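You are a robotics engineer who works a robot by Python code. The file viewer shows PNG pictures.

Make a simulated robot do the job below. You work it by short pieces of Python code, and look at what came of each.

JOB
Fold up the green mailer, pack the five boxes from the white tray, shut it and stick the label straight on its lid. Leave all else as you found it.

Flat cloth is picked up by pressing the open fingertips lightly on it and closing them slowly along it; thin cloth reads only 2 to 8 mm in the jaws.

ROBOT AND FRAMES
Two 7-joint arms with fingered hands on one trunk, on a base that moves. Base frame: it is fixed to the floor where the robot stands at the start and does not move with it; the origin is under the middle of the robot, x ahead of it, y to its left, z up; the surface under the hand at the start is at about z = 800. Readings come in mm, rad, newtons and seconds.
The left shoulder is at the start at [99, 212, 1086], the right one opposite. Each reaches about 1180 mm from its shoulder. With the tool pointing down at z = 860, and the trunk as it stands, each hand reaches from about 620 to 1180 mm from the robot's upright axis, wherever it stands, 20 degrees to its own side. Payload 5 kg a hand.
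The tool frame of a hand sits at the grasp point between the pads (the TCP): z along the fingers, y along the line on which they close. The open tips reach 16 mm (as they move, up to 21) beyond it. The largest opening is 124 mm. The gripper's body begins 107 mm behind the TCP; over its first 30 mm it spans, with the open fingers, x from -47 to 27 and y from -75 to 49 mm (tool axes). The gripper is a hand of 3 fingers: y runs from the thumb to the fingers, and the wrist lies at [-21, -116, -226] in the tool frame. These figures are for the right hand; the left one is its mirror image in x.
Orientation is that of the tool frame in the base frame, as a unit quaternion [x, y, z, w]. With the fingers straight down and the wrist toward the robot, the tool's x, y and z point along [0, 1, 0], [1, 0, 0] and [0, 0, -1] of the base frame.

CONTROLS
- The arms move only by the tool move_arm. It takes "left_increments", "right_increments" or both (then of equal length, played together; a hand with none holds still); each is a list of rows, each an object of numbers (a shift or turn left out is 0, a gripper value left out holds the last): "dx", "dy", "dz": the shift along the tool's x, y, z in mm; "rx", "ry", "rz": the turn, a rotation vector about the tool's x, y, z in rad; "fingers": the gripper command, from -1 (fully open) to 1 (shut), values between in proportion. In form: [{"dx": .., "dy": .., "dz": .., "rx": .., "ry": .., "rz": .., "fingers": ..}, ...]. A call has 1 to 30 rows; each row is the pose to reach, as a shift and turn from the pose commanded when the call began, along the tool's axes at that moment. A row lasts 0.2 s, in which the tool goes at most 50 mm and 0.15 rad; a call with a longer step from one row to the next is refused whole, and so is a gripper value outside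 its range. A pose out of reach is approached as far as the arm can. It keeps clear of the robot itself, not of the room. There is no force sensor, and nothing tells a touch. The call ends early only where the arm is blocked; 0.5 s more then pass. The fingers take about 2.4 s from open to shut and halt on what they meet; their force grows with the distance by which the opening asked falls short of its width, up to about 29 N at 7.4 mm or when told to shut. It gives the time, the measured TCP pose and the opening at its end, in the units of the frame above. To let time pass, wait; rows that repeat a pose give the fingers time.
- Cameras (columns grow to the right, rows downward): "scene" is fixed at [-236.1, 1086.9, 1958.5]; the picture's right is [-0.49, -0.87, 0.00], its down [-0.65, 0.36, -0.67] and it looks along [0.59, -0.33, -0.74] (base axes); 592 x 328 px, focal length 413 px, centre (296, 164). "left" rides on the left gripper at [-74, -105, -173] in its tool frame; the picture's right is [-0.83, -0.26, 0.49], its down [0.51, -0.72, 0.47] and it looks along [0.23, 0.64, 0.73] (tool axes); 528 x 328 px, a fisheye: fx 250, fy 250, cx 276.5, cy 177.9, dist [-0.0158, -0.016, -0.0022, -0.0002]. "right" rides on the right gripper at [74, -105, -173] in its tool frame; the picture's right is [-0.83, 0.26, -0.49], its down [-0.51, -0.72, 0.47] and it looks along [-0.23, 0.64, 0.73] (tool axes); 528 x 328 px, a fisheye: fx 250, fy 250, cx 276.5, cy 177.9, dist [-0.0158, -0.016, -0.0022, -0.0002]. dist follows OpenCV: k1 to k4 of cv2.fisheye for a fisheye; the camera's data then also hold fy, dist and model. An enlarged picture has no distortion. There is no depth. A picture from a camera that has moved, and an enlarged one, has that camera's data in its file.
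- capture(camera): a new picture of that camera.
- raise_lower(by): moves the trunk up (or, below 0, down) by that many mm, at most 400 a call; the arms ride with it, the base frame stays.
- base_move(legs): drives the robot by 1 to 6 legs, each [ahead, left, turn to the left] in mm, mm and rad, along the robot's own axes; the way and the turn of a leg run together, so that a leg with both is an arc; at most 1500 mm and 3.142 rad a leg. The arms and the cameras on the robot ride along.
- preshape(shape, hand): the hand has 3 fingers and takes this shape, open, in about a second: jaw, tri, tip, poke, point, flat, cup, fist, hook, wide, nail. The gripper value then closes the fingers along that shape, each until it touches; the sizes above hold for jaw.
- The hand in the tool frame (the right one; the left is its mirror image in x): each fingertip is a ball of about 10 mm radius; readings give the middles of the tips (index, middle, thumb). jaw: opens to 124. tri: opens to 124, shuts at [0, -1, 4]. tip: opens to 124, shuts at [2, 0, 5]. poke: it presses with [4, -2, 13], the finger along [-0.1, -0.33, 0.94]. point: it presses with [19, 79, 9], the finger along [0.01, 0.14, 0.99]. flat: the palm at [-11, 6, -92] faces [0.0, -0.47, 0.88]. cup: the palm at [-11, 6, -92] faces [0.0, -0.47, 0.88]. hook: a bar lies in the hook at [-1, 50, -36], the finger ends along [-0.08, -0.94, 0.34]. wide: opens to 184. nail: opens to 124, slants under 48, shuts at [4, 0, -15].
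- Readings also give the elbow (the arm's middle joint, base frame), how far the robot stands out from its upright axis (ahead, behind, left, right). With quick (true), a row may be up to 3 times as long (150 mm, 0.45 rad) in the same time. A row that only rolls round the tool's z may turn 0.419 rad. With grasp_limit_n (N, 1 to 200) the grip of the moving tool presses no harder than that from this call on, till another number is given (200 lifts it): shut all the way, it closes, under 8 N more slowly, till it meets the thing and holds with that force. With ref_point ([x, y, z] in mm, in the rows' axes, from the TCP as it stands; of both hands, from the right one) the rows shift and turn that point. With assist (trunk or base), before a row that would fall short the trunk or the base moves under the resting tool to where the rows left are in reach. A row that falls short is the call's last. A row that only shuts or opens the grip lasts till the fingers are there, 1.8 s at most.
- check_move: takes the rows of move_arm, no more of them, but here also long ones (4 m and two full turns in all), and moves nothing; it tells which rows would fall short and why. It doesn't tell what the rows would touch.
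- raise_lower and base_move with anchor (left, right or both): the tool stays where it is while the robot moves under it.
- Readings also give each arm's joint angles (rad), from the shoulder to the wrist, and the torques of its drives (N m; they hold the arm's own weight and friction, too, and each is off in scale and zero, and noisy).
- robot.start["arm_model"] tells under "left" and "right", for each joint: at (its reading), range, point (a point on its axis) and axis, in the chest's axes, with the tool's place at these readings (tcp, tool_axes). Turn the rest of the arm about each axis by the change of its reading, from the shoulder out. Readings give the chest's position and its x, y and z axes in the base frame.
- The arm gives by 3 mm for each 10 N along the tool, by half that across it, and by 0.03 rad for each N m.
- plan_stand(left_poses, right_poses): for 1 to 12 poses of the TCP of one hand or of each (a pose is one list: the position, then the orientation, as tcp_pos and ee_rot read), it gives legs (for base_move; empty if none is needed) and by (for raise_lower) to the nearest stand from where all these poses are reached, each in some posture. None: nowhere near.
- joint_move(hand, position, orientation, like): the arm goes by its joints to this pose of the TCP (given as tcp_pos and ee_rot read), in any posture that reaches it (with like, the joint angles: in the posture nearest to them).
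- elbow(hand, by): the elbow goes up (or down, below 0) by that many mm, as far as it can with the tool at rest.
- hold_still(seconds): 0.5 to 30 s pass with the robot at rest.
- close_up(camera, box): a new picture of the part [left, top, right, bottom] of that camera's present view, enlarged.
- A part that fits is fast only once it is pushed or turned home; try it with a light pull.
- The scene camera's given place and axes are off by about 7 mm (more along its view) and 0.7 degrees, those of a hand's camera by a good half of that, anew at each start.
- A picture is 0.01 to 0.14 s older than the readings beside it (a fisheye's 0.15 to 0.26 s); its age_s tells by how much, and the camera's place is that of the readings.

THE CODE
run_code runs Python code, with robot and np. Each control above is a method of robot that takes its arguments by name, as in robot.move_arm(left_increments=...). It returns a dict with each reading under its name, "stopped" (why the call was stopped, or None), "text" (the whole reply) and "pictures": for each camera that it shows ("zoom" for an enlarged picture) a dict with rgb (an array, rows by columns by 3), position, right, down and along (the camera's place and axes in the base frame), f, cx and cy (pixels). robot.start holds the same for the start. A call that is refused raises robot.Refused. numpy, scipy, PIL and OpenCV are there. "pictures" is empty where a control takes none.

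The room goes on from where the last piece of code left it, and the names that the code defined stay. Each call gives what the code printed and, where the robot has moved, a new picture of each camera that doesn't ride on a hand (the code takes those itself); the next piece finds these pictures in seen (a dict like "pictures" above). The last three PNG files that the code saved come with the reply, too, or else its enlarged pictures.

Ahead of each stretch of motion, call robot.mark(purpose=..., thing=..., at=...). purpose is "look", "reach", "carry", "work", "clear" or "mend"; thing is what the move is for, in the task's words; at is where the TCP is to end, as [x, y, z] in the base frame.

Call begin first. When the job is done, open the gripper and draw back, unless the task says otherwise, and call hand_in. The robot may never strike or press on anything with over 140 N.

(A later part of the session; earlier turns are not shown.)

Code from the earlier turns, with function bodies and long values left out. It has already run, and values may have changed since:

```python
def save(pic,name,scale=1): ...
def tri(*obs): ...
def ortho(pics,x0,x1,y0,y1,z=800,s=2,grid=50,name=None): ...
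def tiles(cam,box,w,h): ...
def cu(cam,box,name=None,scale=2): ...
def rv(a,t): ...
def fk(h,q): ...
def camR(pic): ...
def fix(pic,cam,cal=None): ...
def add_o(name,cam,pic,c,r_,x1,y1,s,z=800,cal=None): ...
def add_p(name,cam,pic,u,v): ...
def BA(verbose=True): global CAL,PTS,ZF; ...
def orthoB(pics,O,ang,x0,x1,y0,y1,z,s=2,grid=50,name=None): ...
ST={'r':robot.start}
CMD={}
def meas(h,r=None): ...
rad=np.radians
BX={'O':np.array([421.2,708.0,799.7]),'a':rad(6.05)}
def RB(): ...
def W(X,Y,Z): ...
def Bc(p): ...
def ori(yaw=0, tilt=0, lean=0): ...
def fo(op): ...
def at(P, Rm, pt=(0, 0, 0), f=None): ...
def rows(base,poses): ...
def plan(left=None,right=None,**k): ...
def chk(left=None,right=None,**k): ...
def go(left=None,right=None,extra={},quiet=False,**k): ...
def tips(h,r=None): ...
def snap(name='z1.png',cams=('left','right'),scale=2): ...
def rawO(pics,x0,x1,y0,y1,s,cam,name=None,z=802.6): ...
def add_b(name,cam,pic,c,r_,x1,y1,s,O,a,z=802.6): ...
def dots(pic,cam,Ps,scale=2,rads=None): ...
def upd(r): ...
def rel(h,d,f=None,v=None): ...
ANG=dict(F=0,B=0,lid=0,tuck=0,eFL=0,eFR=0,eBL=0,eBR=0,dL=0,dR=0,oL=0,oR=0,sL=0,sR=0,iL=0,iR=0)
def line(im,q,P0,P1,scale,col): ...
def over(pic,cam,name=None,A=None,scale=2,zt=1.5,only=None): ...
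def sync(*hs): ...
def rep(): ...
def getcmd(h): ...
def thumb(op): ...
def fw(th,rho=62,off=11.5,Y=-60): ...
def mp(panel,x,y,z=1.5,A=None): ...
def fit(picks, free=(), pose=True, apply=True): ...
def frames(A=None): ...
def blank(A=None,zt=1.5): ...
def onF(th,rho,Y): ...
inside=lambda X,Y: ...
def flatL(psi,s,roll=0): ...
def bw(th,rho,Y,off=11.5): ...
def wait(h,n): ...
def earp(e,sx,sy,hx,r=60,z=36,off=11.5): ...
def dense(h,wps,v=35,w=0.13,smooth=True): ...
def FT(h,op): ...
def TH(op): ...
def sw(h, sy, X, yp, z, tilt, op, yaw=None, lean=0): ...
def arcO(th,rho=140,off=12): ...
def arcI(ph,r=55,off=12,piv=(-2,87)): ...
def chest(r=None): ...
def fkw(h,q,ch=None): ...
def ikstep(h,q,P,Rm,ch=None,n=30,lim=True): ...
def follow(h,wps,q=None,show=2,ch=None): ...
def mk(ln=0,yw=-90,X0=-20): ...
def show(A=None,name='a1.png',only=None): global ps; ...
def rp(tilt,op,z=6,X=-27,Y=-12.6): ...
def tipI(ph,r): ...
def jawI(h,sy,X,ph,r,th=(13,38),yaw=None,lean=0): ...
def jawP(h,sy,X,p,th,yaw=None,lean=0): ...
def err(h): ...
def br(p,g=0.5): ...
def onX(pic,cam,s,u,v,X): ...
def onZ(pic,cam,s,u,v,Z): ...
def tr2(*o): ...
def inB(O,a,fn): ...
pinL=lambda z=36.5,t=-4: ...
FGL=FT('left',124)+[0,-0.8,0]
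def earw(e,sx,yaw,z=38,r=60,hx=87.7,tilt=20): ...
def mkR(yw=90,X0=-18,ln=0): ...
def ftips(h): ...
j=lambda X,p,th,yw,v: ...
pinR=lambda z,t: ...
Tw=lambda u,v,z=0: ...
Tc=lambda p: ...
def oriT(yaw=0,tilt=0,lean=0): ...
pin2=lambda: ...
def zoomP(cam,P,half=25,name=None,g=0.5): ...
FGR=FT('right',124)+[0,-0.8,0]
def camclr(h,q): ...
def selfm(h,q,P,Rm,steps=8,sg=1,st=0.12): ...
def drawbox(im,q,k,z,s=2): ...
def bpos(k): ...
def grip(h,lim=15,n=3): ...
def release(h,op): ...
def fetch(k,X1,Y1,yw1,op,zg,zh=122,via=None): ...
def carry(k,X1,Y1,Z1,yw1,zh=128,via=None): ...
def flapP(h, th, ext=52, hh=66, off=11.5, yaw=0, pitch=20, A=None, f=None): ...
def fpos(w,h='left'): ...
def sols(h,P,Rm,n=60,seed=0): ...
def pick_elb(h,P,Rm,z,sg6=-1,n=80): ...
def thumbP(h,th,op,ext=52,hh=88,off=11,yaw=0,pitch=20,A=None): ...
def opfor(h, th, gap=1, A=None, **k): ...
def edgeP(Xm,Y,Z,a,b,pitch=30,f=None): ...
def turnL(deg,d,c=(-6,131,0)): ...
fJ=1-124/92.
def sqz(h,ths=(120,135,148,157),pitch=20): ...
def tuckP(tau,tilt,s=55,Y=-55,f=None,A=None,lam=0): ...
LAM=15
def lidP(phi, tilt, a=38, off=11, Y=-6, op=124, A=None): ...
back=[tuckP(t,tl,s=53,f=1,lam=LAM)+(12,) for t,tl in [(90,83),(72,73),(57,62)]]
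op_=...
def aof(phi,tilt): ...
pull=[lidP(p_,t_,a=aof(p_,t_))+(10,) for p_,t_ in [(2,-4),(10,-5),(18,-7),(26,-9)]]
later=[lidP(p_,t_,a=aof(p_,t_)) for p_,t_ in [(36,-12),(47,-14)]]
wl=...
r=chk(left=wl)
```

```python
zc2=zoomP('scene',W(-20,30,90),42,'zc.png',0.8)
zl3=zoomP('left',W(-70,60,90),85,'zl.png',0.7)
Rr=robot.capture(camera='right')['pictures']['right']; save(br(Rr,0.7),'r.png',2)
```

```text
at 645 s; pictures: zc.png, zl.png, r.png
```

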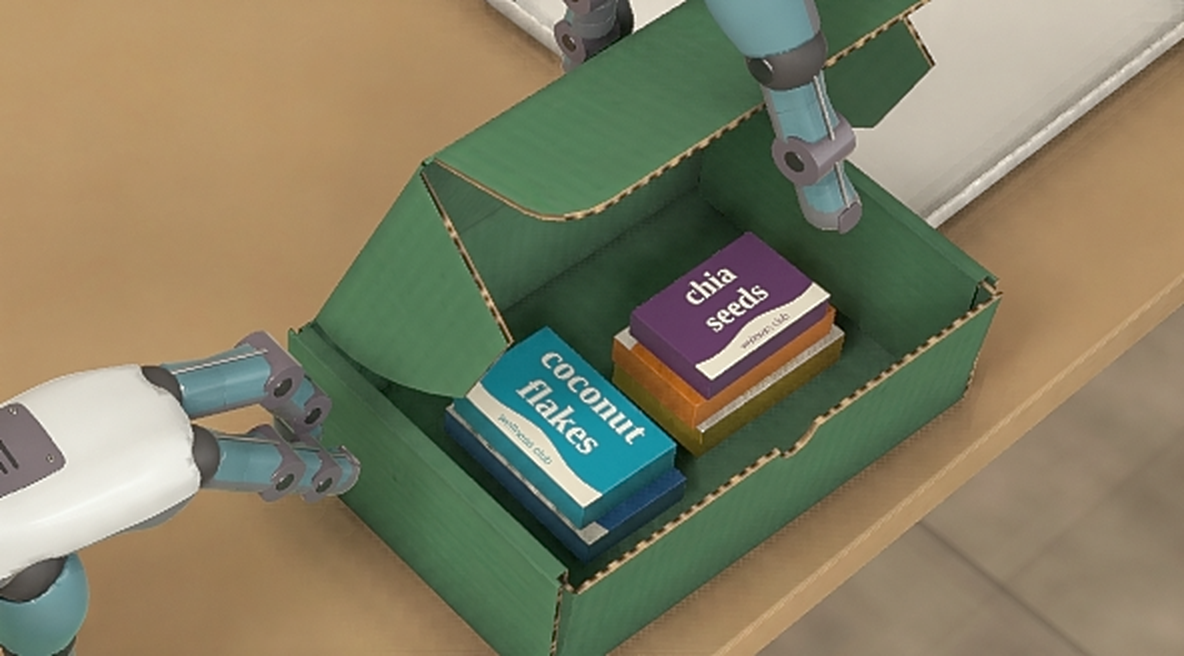

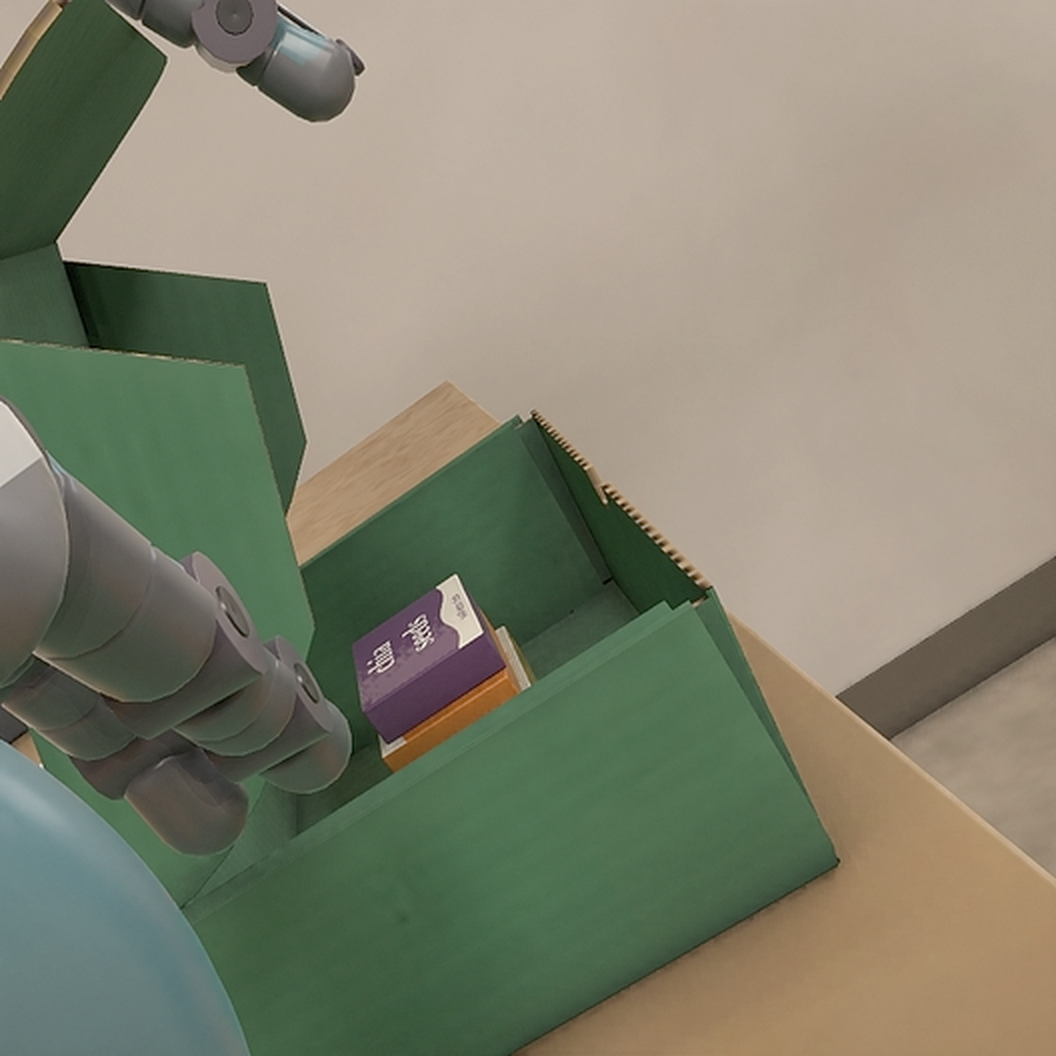

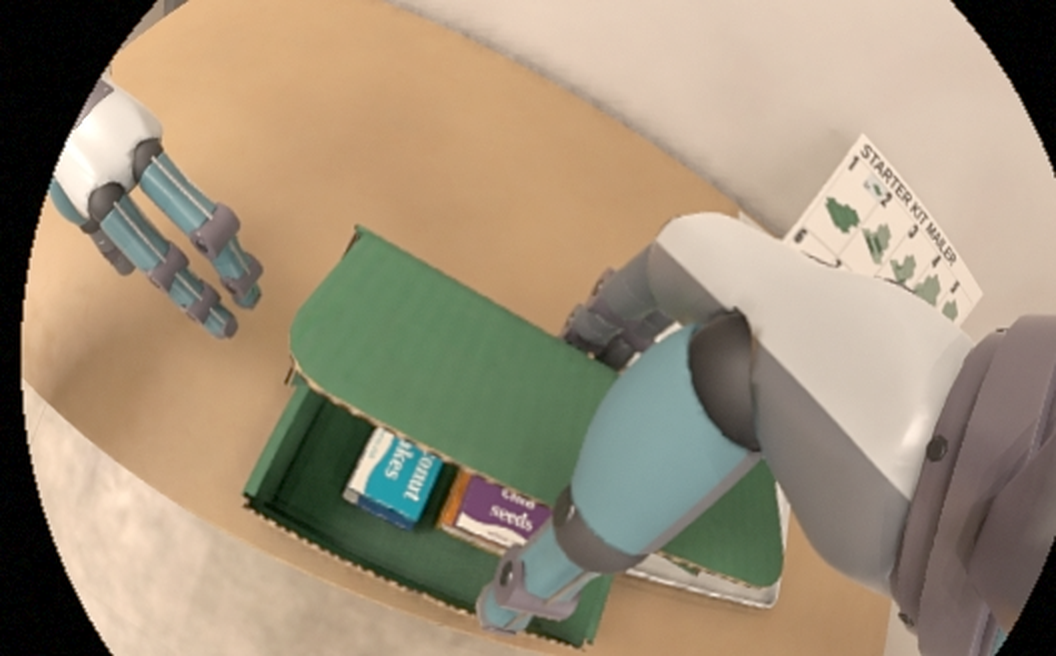

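```python
pk=[(zl3,'left',2,838,865,'base',-86,129,0),(zl3,'left',2,708,588,'F',-165.5,125.5,1.5),(zl3,'left',2,533,413,'F',-165.5,-125.5,1.5),(zl3,'left',2,245,366,'dL',298,190,0.5),(zl3,'left',2,315,632,'dL',237.5,190,0.5),(zl3,'left',2,265,283,'dR',298,-190,3),(zl3,'left',2,57,243,'lid',330.5,-118,3),
(zc2,'scene',2,424,163,'lid',330.5,118,1.5),(zc2,'scene',2,511,344,'dL',298,190,1.5),(zc2,'scene',2,574,593,'F',-165.5,125.5,1.5),(zc2,'scene',2,1000,295,'F',-165.5,-125.5,1.5),(zc2,'scene',2,964,398,'base',-86,-129,0),(zc2,'scene',2,934,64,'dR',298,-190,1.5),(zc2,'scene',2,317,324,'lid',166,118,1.5),(zc2,'scene',2,565,218,'tuck',406,93,1.5),
(Rr,'right',2,358,227,'lid',330.5,118,1.5),(Rr,'right',2,245,505,'F',-165.5,125.5,1.5),(Rr,'right',2,586,645,'F',-165.5,-125.5,1.5)]
fit(pk,free=('B','lid','tuck','dL','dR'))
print('phi',ANG['B']+ANG['lid']-90,[Tc(W(X,Y,0)).round(0) for X,Y in [(-86,-129),(-86,129),(86,-129)]])
print(tips('right').round(1))
print([onZ(zl3,'left',2,u,v,84.5).round(1) for u,v in [(666,601),(400,768),(690,603),(330,834)]])
Rp=ori(-90,26)
wl=[at((-18,140,112),Rp,FGL,fJ)+(25,),at((-18,131.5,100),Rp,FGL,fJ)+(8,)]
r=chk(left=wl)
if 'every row' in r['text']:
    robot.mark(purpose='mend',thing='steady the mailer by its left wall',at=wl[-1][0].round(0).tolist())
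    go(left=wl,quiet=True); print(tips('left').round(1),ST['r']['left_fingertips'])
    zr3=zoomP('right',W(-18,128,90),26,'zr.png',0.7)
    zc2=zoomP('scene',W(-18,128,90),16,'zc.png',0.8)
    zl3=zoomP('left',W(-30,128,90),50,'zl.png',0.7)
```

```text
shift [-17.4   2.1   2.1] {'B': 92.3, 'lid': 18.6, 'tuck': 56.3, 'dL': 91.7, 'dR': 84.5} res [ 0.9  1.3  1.9  1.1  0.7  0.8  1.8  3.3  2.5  1.1  1.9  1.5  1.7  2.3 12.   1.1  0.7  4.1]
pose [464.8 502.5 800. ] 10.193087777768403
phi 20.872466361777157 [array([  17., -349.,    0.]), array([ 31., -91.,   0.]), array([ 189., -358.,    0.])]
[[ 47.9  -0.7 194.9]
 [ 55.4 -24.4 195.2]
 [-84.   -4.3 219.6]]
[array([-83.3, 123.4,  84.5]), array([ -9.4, 121.4,  84.5]), array([-87. , 132. ,  84.5]), array([ 11.8, 132.4,  84.5])]
4 rows: every row is in reach
left fingertips at the last pose, as now bent (base frame): [[413.0, 627.0, 900.0], [436.0, 631.0, 901.0], [397.0, 757.0, 839.0]]
[[-28.9 132.9  99.4]
 [ -5.1 131.  100.4]
 [-21.3 262.6  38.1]] [[-7.7, 70.2, 3.9], [16.1, 72.4, 3.9], [0.2, -73.2, 1.9]]
at 653 s; pictures: scene, zr.png, zc.png, zl.png
```

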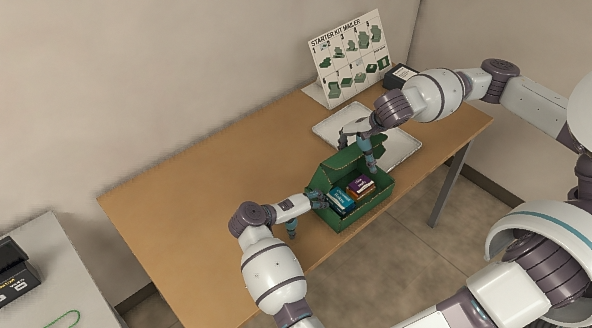

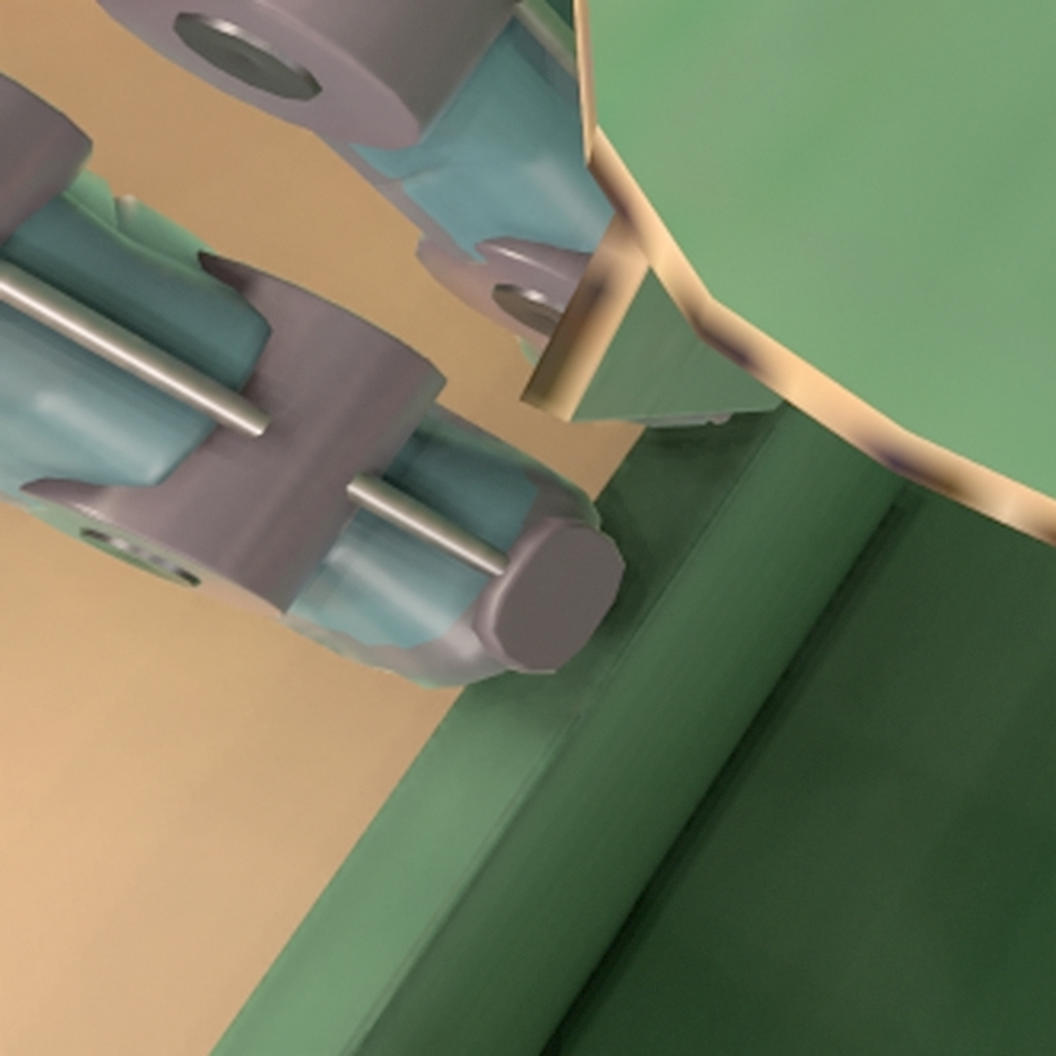

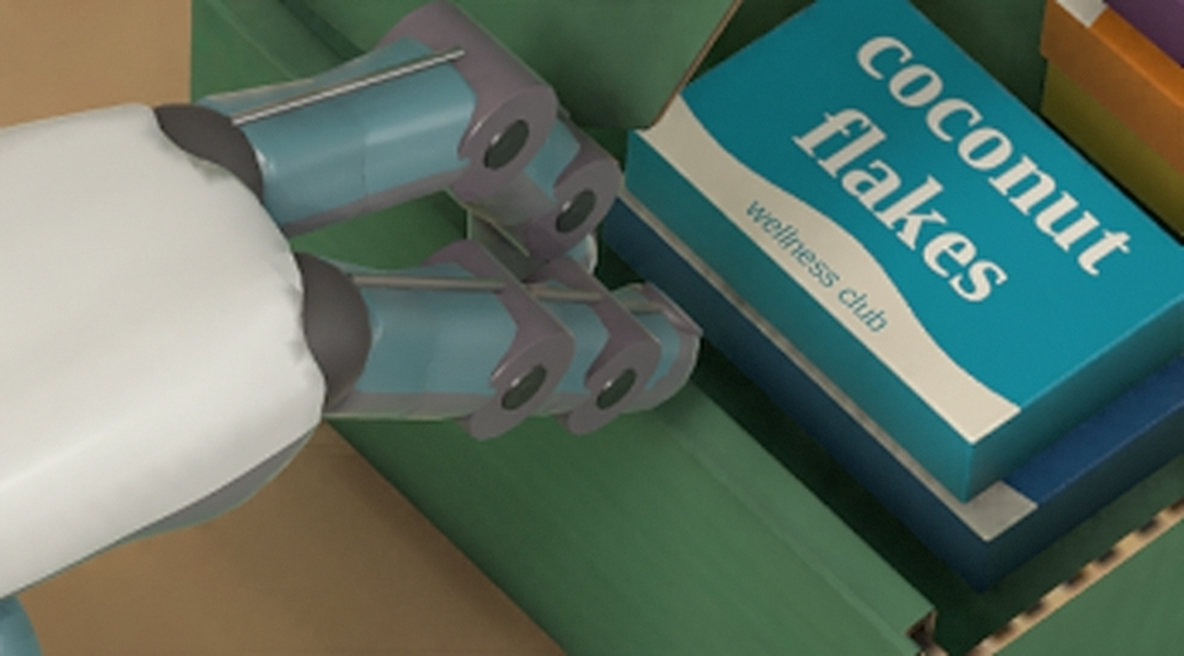

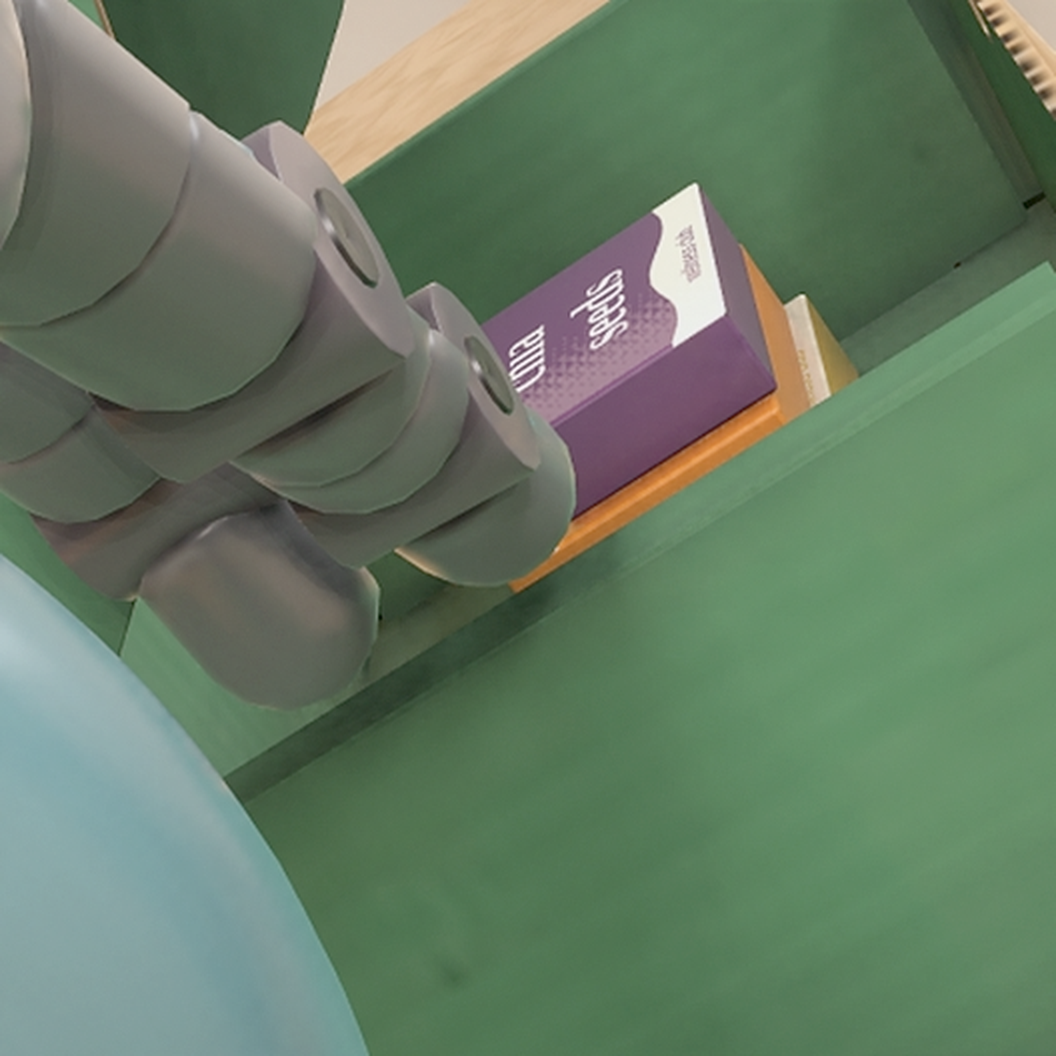

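```python
Rp=ori(-86.5,25)
t0=ST['r']['left_joint torques']
go(left=[at((-18,132,93),Rp,FGL,fJ)+(4,),at((-18,134,79),Rp,FGL,fJ)+(4,)],quiet=True); print(tips('left').round(1),err('left').round(1),np.round(np.array(ST['r']['left_joint torques'])-t0,1))
if err('left')[2]>5:
    robot.mark(purpose='mend',thing='slide the mailer back from the table\'s edge',at=rel('left',(23,0,0))[0].round(0).tolist())
    go(left=[rel('left',(23,0,0),None,4)],right=[rel('right',(0,0,-6),None)],quiet=True); print(tips('left').round(1),tips('right').round(1))
    BX['O']=W(22,0,0); ANG['lid']=32+90-ANG['B']
zc2=zoomP('scene',W(0,0,130),52,None,0.8)
over(zc2,'scene','o2.png',only=['base','F','B','lid','oL','oR','dR','dL','tuck'])
zr3=zoomP('right',W(-40,70,120),85,None,0.7)
over(zr3,'right','o1.png',only=['F','lid','dL','tuck','oL'])
```

```text
[[-30.1 135.6  88. ]
 [ -7.7 130.3  91.3]
 [-29.9 264.6  24.8]] [-0.7  0.2  6.8] [-9.9 -2.4 -7.6 -2.1 -3.3 -0.7 -0.2]
[[-10.2 133.8  90.7]
 [ 13.5 133.9  90.5]
 [ -7.4 262.5  27.1]] [[ 47.8   0.3 189.8]
 [ 53.2 -24.  189.4]
 [-86.2  -2.4 215.3]]
at 662 s; pictures: scene, o2.png, o1.png
```

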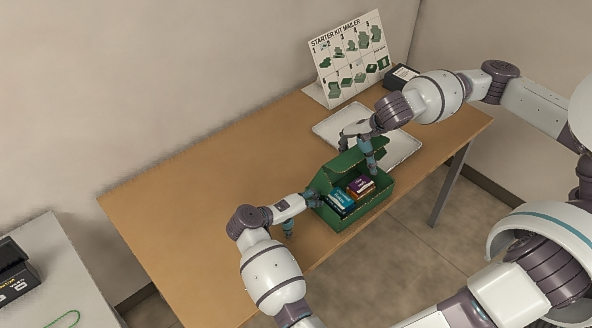

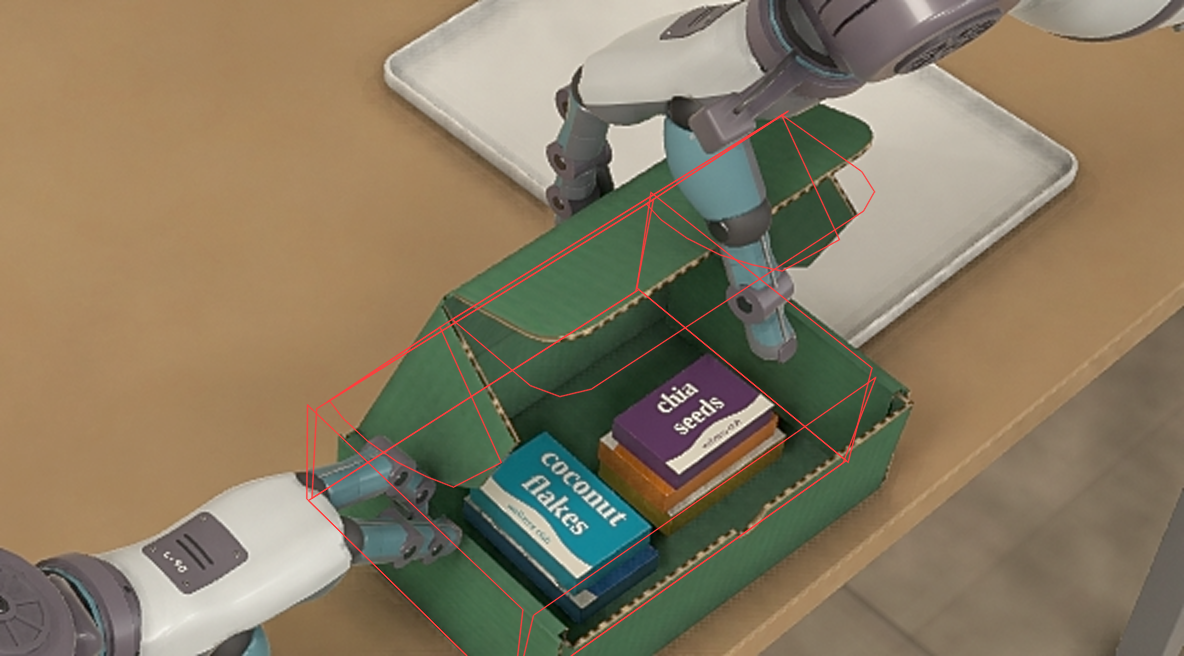

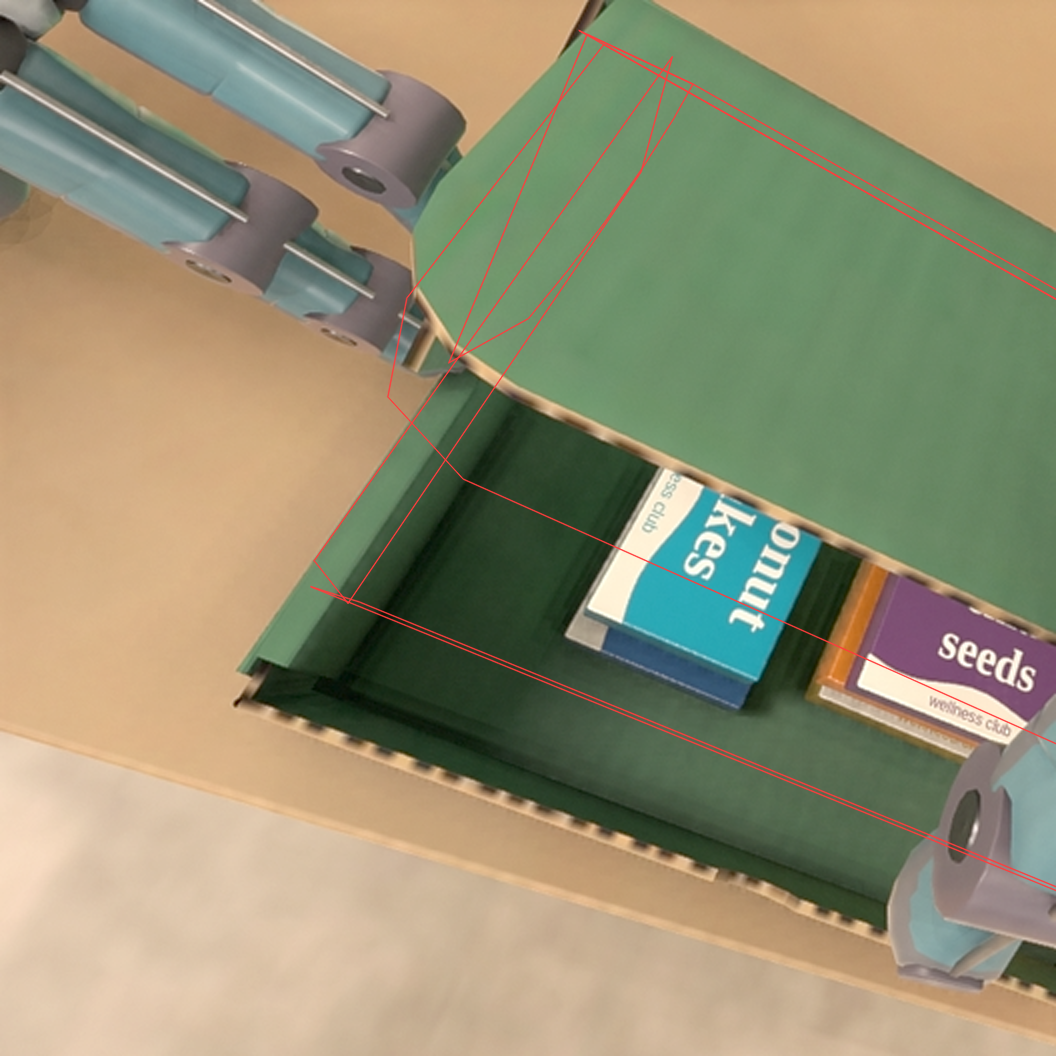

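```python
BX['O']=W(-22,0,0); ANG.update(tuck=54)
pull=[lidP(p_,t_,a=a_,Y=y_)+(10,) for p_,t_,a_,y_ in [(27,-10,53,-11),(37,-13,52,-8),(48,-16,52,-5)]]
r=chk(right=pull); q=follow('right',pull,show=2)
if 'every row' in r['text']:
    robot.mark(purpose='work',thing='shut the mailer\'s lid',at=pull[-1][0].round(0).tolist())
    go(right=pull,quiet=True); print(tips('right').round(1),tips('left').round(1))
ANG['lid']=48+90-ANG['B']
zc2=zoomP('scene',W(-10,0,130),52,None,0.8)
over(zc2,'scene','o2.png',only=['base','F','B','lid','oL','oR','dR','dL','tuck'])
L=robot.capture(camera='left')['pictures']['left']
over(br(L,0.7),'left','o1.png',only=['F','lid','dL','tuck','oL','dR'])
zr3=zoomP('right',W(-40,70,120),100,'zr.png',0.7)
```

```text
6 rows: every row is in reach
right fingertips at the last pose, as now bent (base frame): [[457.0, 508.0, 968.0], [472.0, 486.0, 966.0], [335.0, 478.0, 1008.0]]
1 [ 1.9  0.3 -1.4  1.9  1.  -1.7  1.5] 0.0 elb [-149. -461.  368.]
3 [ 1.9  0.3 -1.4  1.9  1.  -1.7  1.5] 0.0 elb [-149. -460.  364.]
5 [ 1.9  0.3 -1.4  1.9  1.1 -1.8  1.5] 0.0 elb [-150. -457.  357.]
6 [ 1.9  0.3 -1.4  1.9  1.1 -1.8  1.5] 0.0 elb [-150. -456.  353.]
[[  -7.     5.7  170. ]
 [   4.9  -18.6  167.7]
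 [-131.5   -2.4  208.5]] [[ -8.6 135.1  90.4]
 [ 14.8 134.4  90.4]
 [ -6.9 264.   27. ]]
at 669 s; pictures: scene, o2.png, o1.png, zr.png
```

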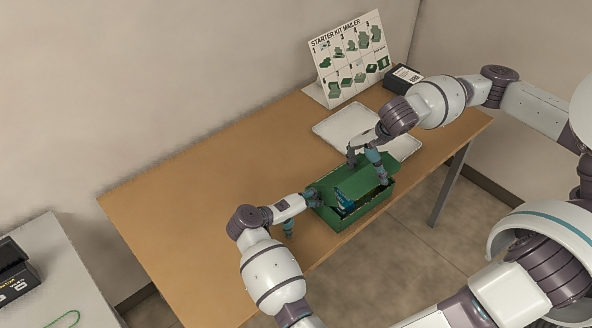

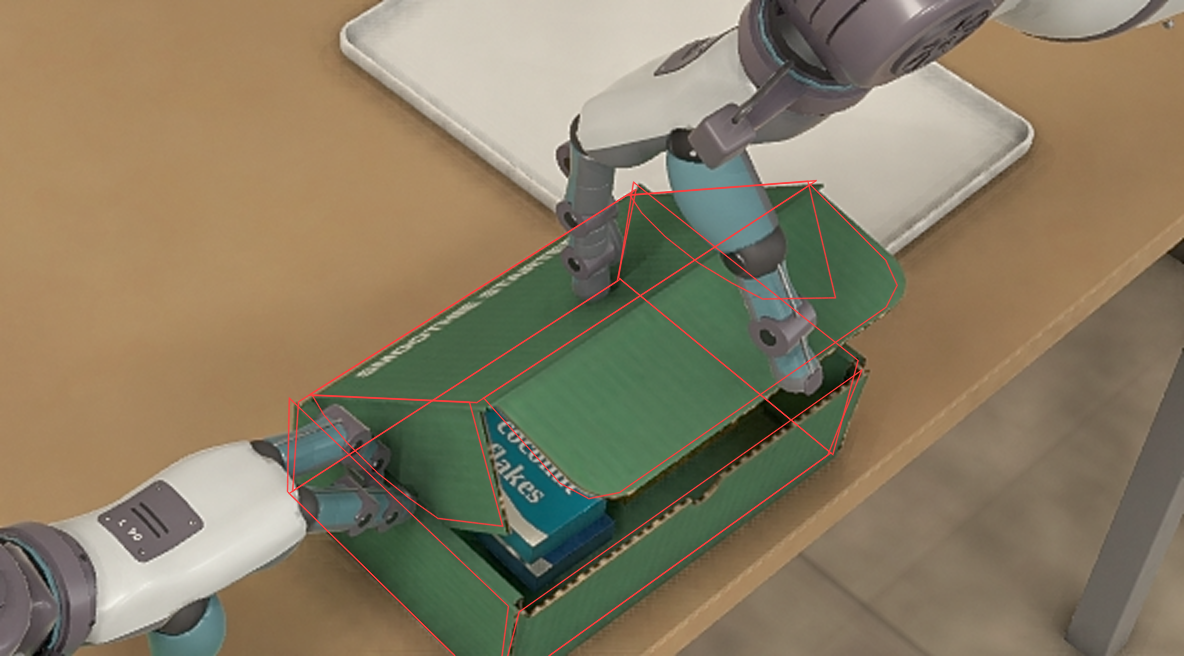

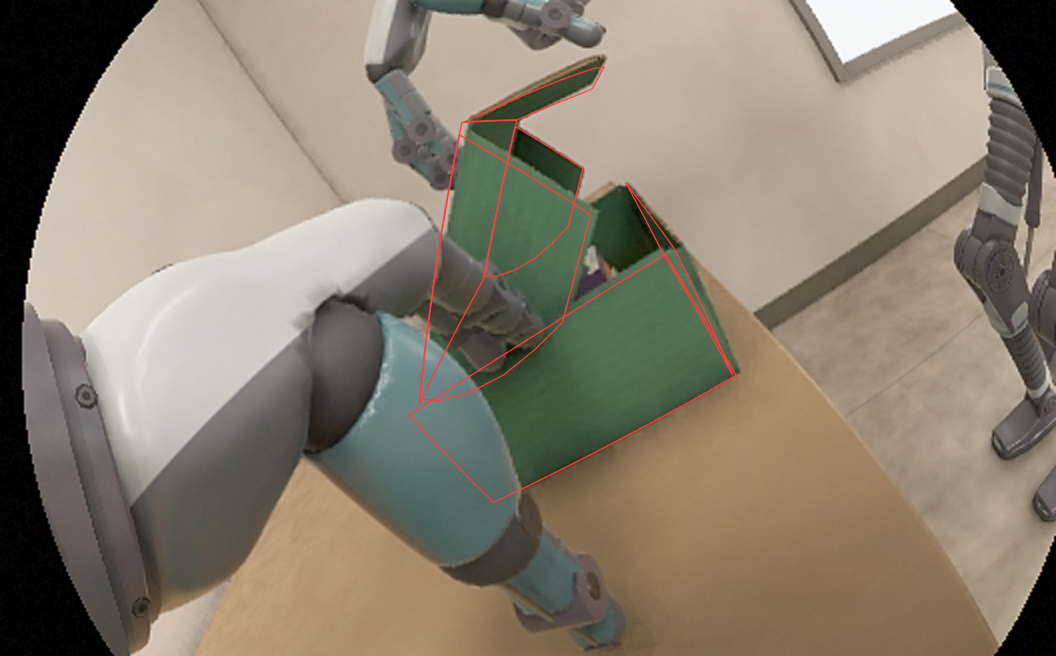

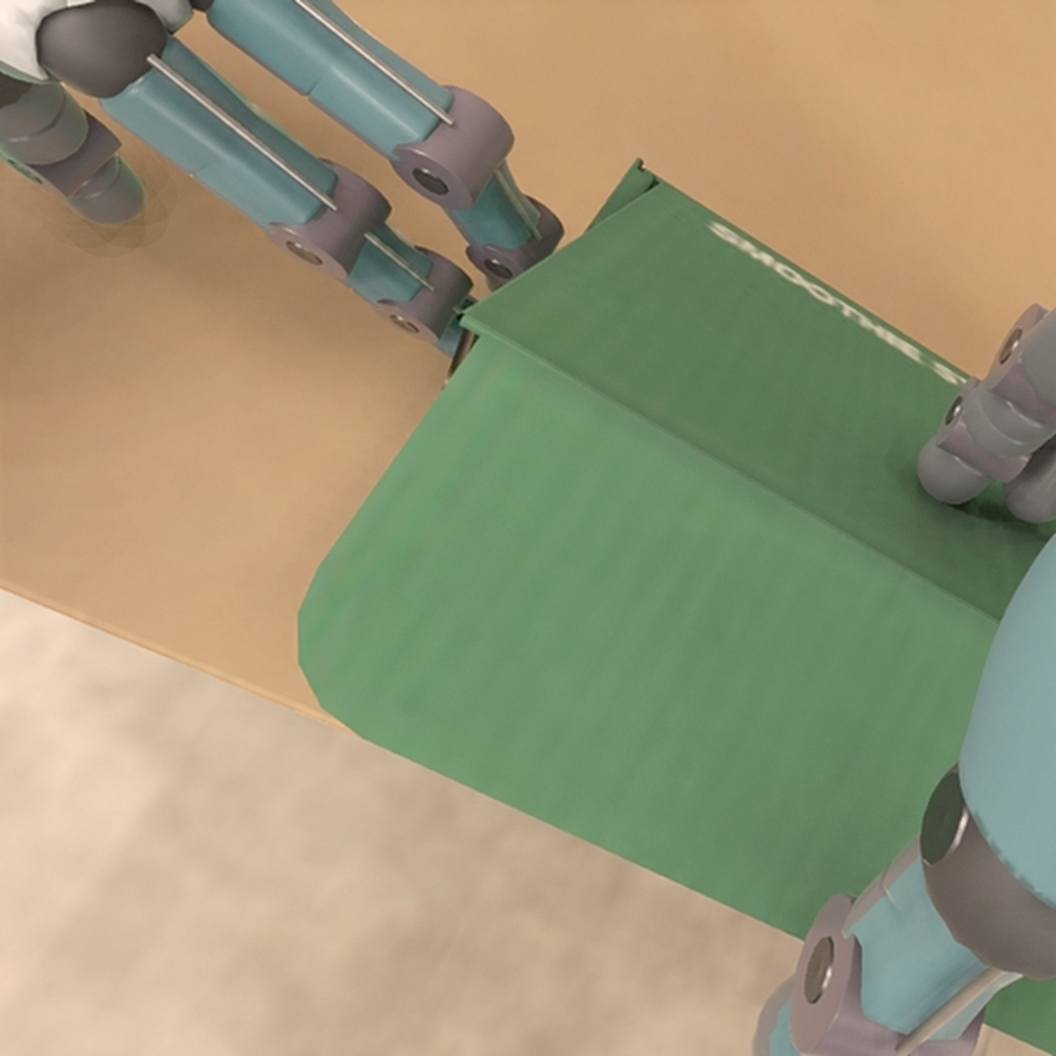

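```python
pk=[(L,'left',2,739,373,'base',-86,129,0),(L,'left',2,682,246,'F',-165.5,125.5,1.5),(L,'left',2,628,183,'F',-165.5,-125.5,1.5),(L,'left',2,599,211,'dL',298,190,0.5),(L,'left',2,583,168,'dR',298,-190,3),(L,'left',2,469,122,'lid',330.5,118,1.5),
(zc2,'scene',2,482,404,'lid',330.5,118,1.5),(zc2,'scene',2,823,186,'lid',330.5,-118,1.5),(zc2,'scene',2,508,530,'dL',298,190,1.5),(zc2,'scene',2,528,612,'F',-165.5,125.5,1.5),(zc2,'scene',2,868,373,'F',-165.5,-125.5,1.5),(zc2,'scene',2,838,453,'base',-86,-129,0),(zc2,'scene',2,625,495,'tuck',406,93,1.5),
(zr3,'right',2,461,320,'lid',330.5,118,0.5),(zr3,'right',2,654,180,'lid',166,118,0.5),(zr3,'right',2,358,737,'tuck',406,93,0)]
fit(pk,free=('B','lid','tuck','dL','dR'))
PHI=ANG['B']+ANG['lid']-90; print('phi',PHI,[Tc(W(X,Y,0)).round(0) for X,Y in [(-86,-129),(-86,129),(86,-129)]])
T=frames(); tp=ftips('right'); print([(np.linalg.inv(T['lid'])@np.r_[t,1])[:3].round(1)-[330.5,0,1.5] for t in tp[:2]],(np.linalg.inv(T['tuck'])@np.r_[tp[2],1])[:3].round(1)-[330.5,0,1.5])
print('nominal',(np.linalg.inv(T['lid'])@np.r_[Bc(CMD['right'][0]+CMD['right'][1]@FGR),1])[:3].round(1)-[330.5,0,1.5])
def strad(phi,tau,a=52,s=52,of=10.5,ot=11.5,Y=-3,show=False):
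    T=frames({'lid':phi+90-ANG['B'],'tuck':tau})
    f=(T['lid']@np.array([330.5-a,Y,1.5-of,1]))[:3]; t=(T['tuck']@np.array([330.5+s,Y,1.5-ot,1]))[:3]
    d=f-t; op=min(np.linalg.norm(d)-20.5,124); tl=np.degrees(np.arctan2(d[2],d[0]))
    if show: print(phi,tau,'f',f.round(0),'t',t.round(0),'op %.0f tilt %.0f'%(op,tl),'tip',(T['tuck']@np.array([406,0,0,1]))[:3].round(1))
    return at(f,ori(0,tl),FT('right',op),fo(op))
for p_,t_,s_ in [(48,51,56),(50,65,56),(52,80,55),(54,95,53),(56,105,52),(60,107,51),(64,107,50),(68,106,50)]: strad(p_,t_,s=s_,show=True)
print((frames()['F']@np.array([-165.5,0,3,1]))[:3])
```

```text
shift [-2.8 -0.6  0.4] {'B': 91.8, 'lid': 46.6, 'tuck': 54.0, 'dL': 91.6, 'dR': 81.1} res [1.8 1.1 1.3 1.5 1.  1.9 1.3 2.7 0.1 1.9 1.8 1.6 0.7 1.3 4.1 1. ]
pose [462.1 501.5 800. ] 10.63150896507783
phi 48.31992885135048 [array([  15., -350.,    0.]), array([ 27., -92.,   0.]), array([ 187., -357.,    0.])]
[array([-43.8,   7.5,  -5. ]), array([-53.2, -17. , -12. ])] [ 83.    0.4 -34.2]
nominal [-53.6  -4.5 -13. ]
48 51 f [  5.  -3. 166.] t [-97.  -3. 196.] op 86 tilt -16 tip [-115.1    0.   182.7]
50 65 f [  3.  -3. 163.] t [-100.   -3.  175.] op 82 tilt -7 tip [-113.1    0.   158.2]
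52 80 f [ -0.  -3. 160.] t [-96.  -3. 156.] op 76 tilt 3 tip [-104.7    0.   134.8]
54 95 f [ -3.  -3. 158.] t [-88.  -3. 140.] op 67 tilt 12 tip [-91.3   0.  115.7]
56 105 f [ -5.  -3. 155.] t [-82.  -3. 130.] op 60 tilt 18 tip [-80.4   0.  104.1]
60 107 f [-10.  -3. 148.] t [-83.  -3. 118.] op 58 tilt 22 tip [-78.9   0.   92. ]
64 107 f [-15.  -3. 142.] t [-85.  -3. 107.] op 58 tilt 26 tip [-79.1   0.   80.7]
68 106 f [-18.  -3. 135.] t [-87.  -3.  96.] op 58 tilt 29 tip [-79.9   0.   69.7]
[-89.8   0.   82.3]
at 671 s; pictures: scene
```

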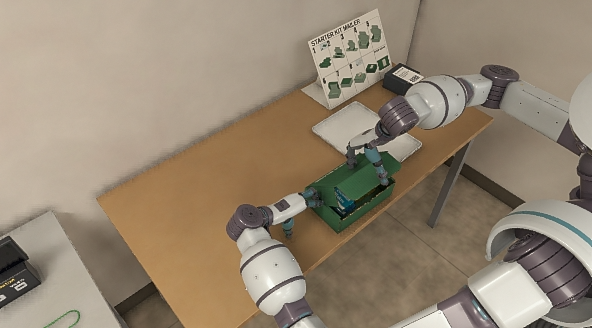

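```python
zl3=zoomP('left',W(-55,-120,95),26,'zl.png',0.6)
zc3=zoomP('scene',W(-20,-120,100),16,'zc.png',0.7)
zr4=zoomP('right',W(-30,-120,110),50,'zr.png',0.7)
```

```text
at 677 s; pictures: zl.png, zc.png, zr.png
```

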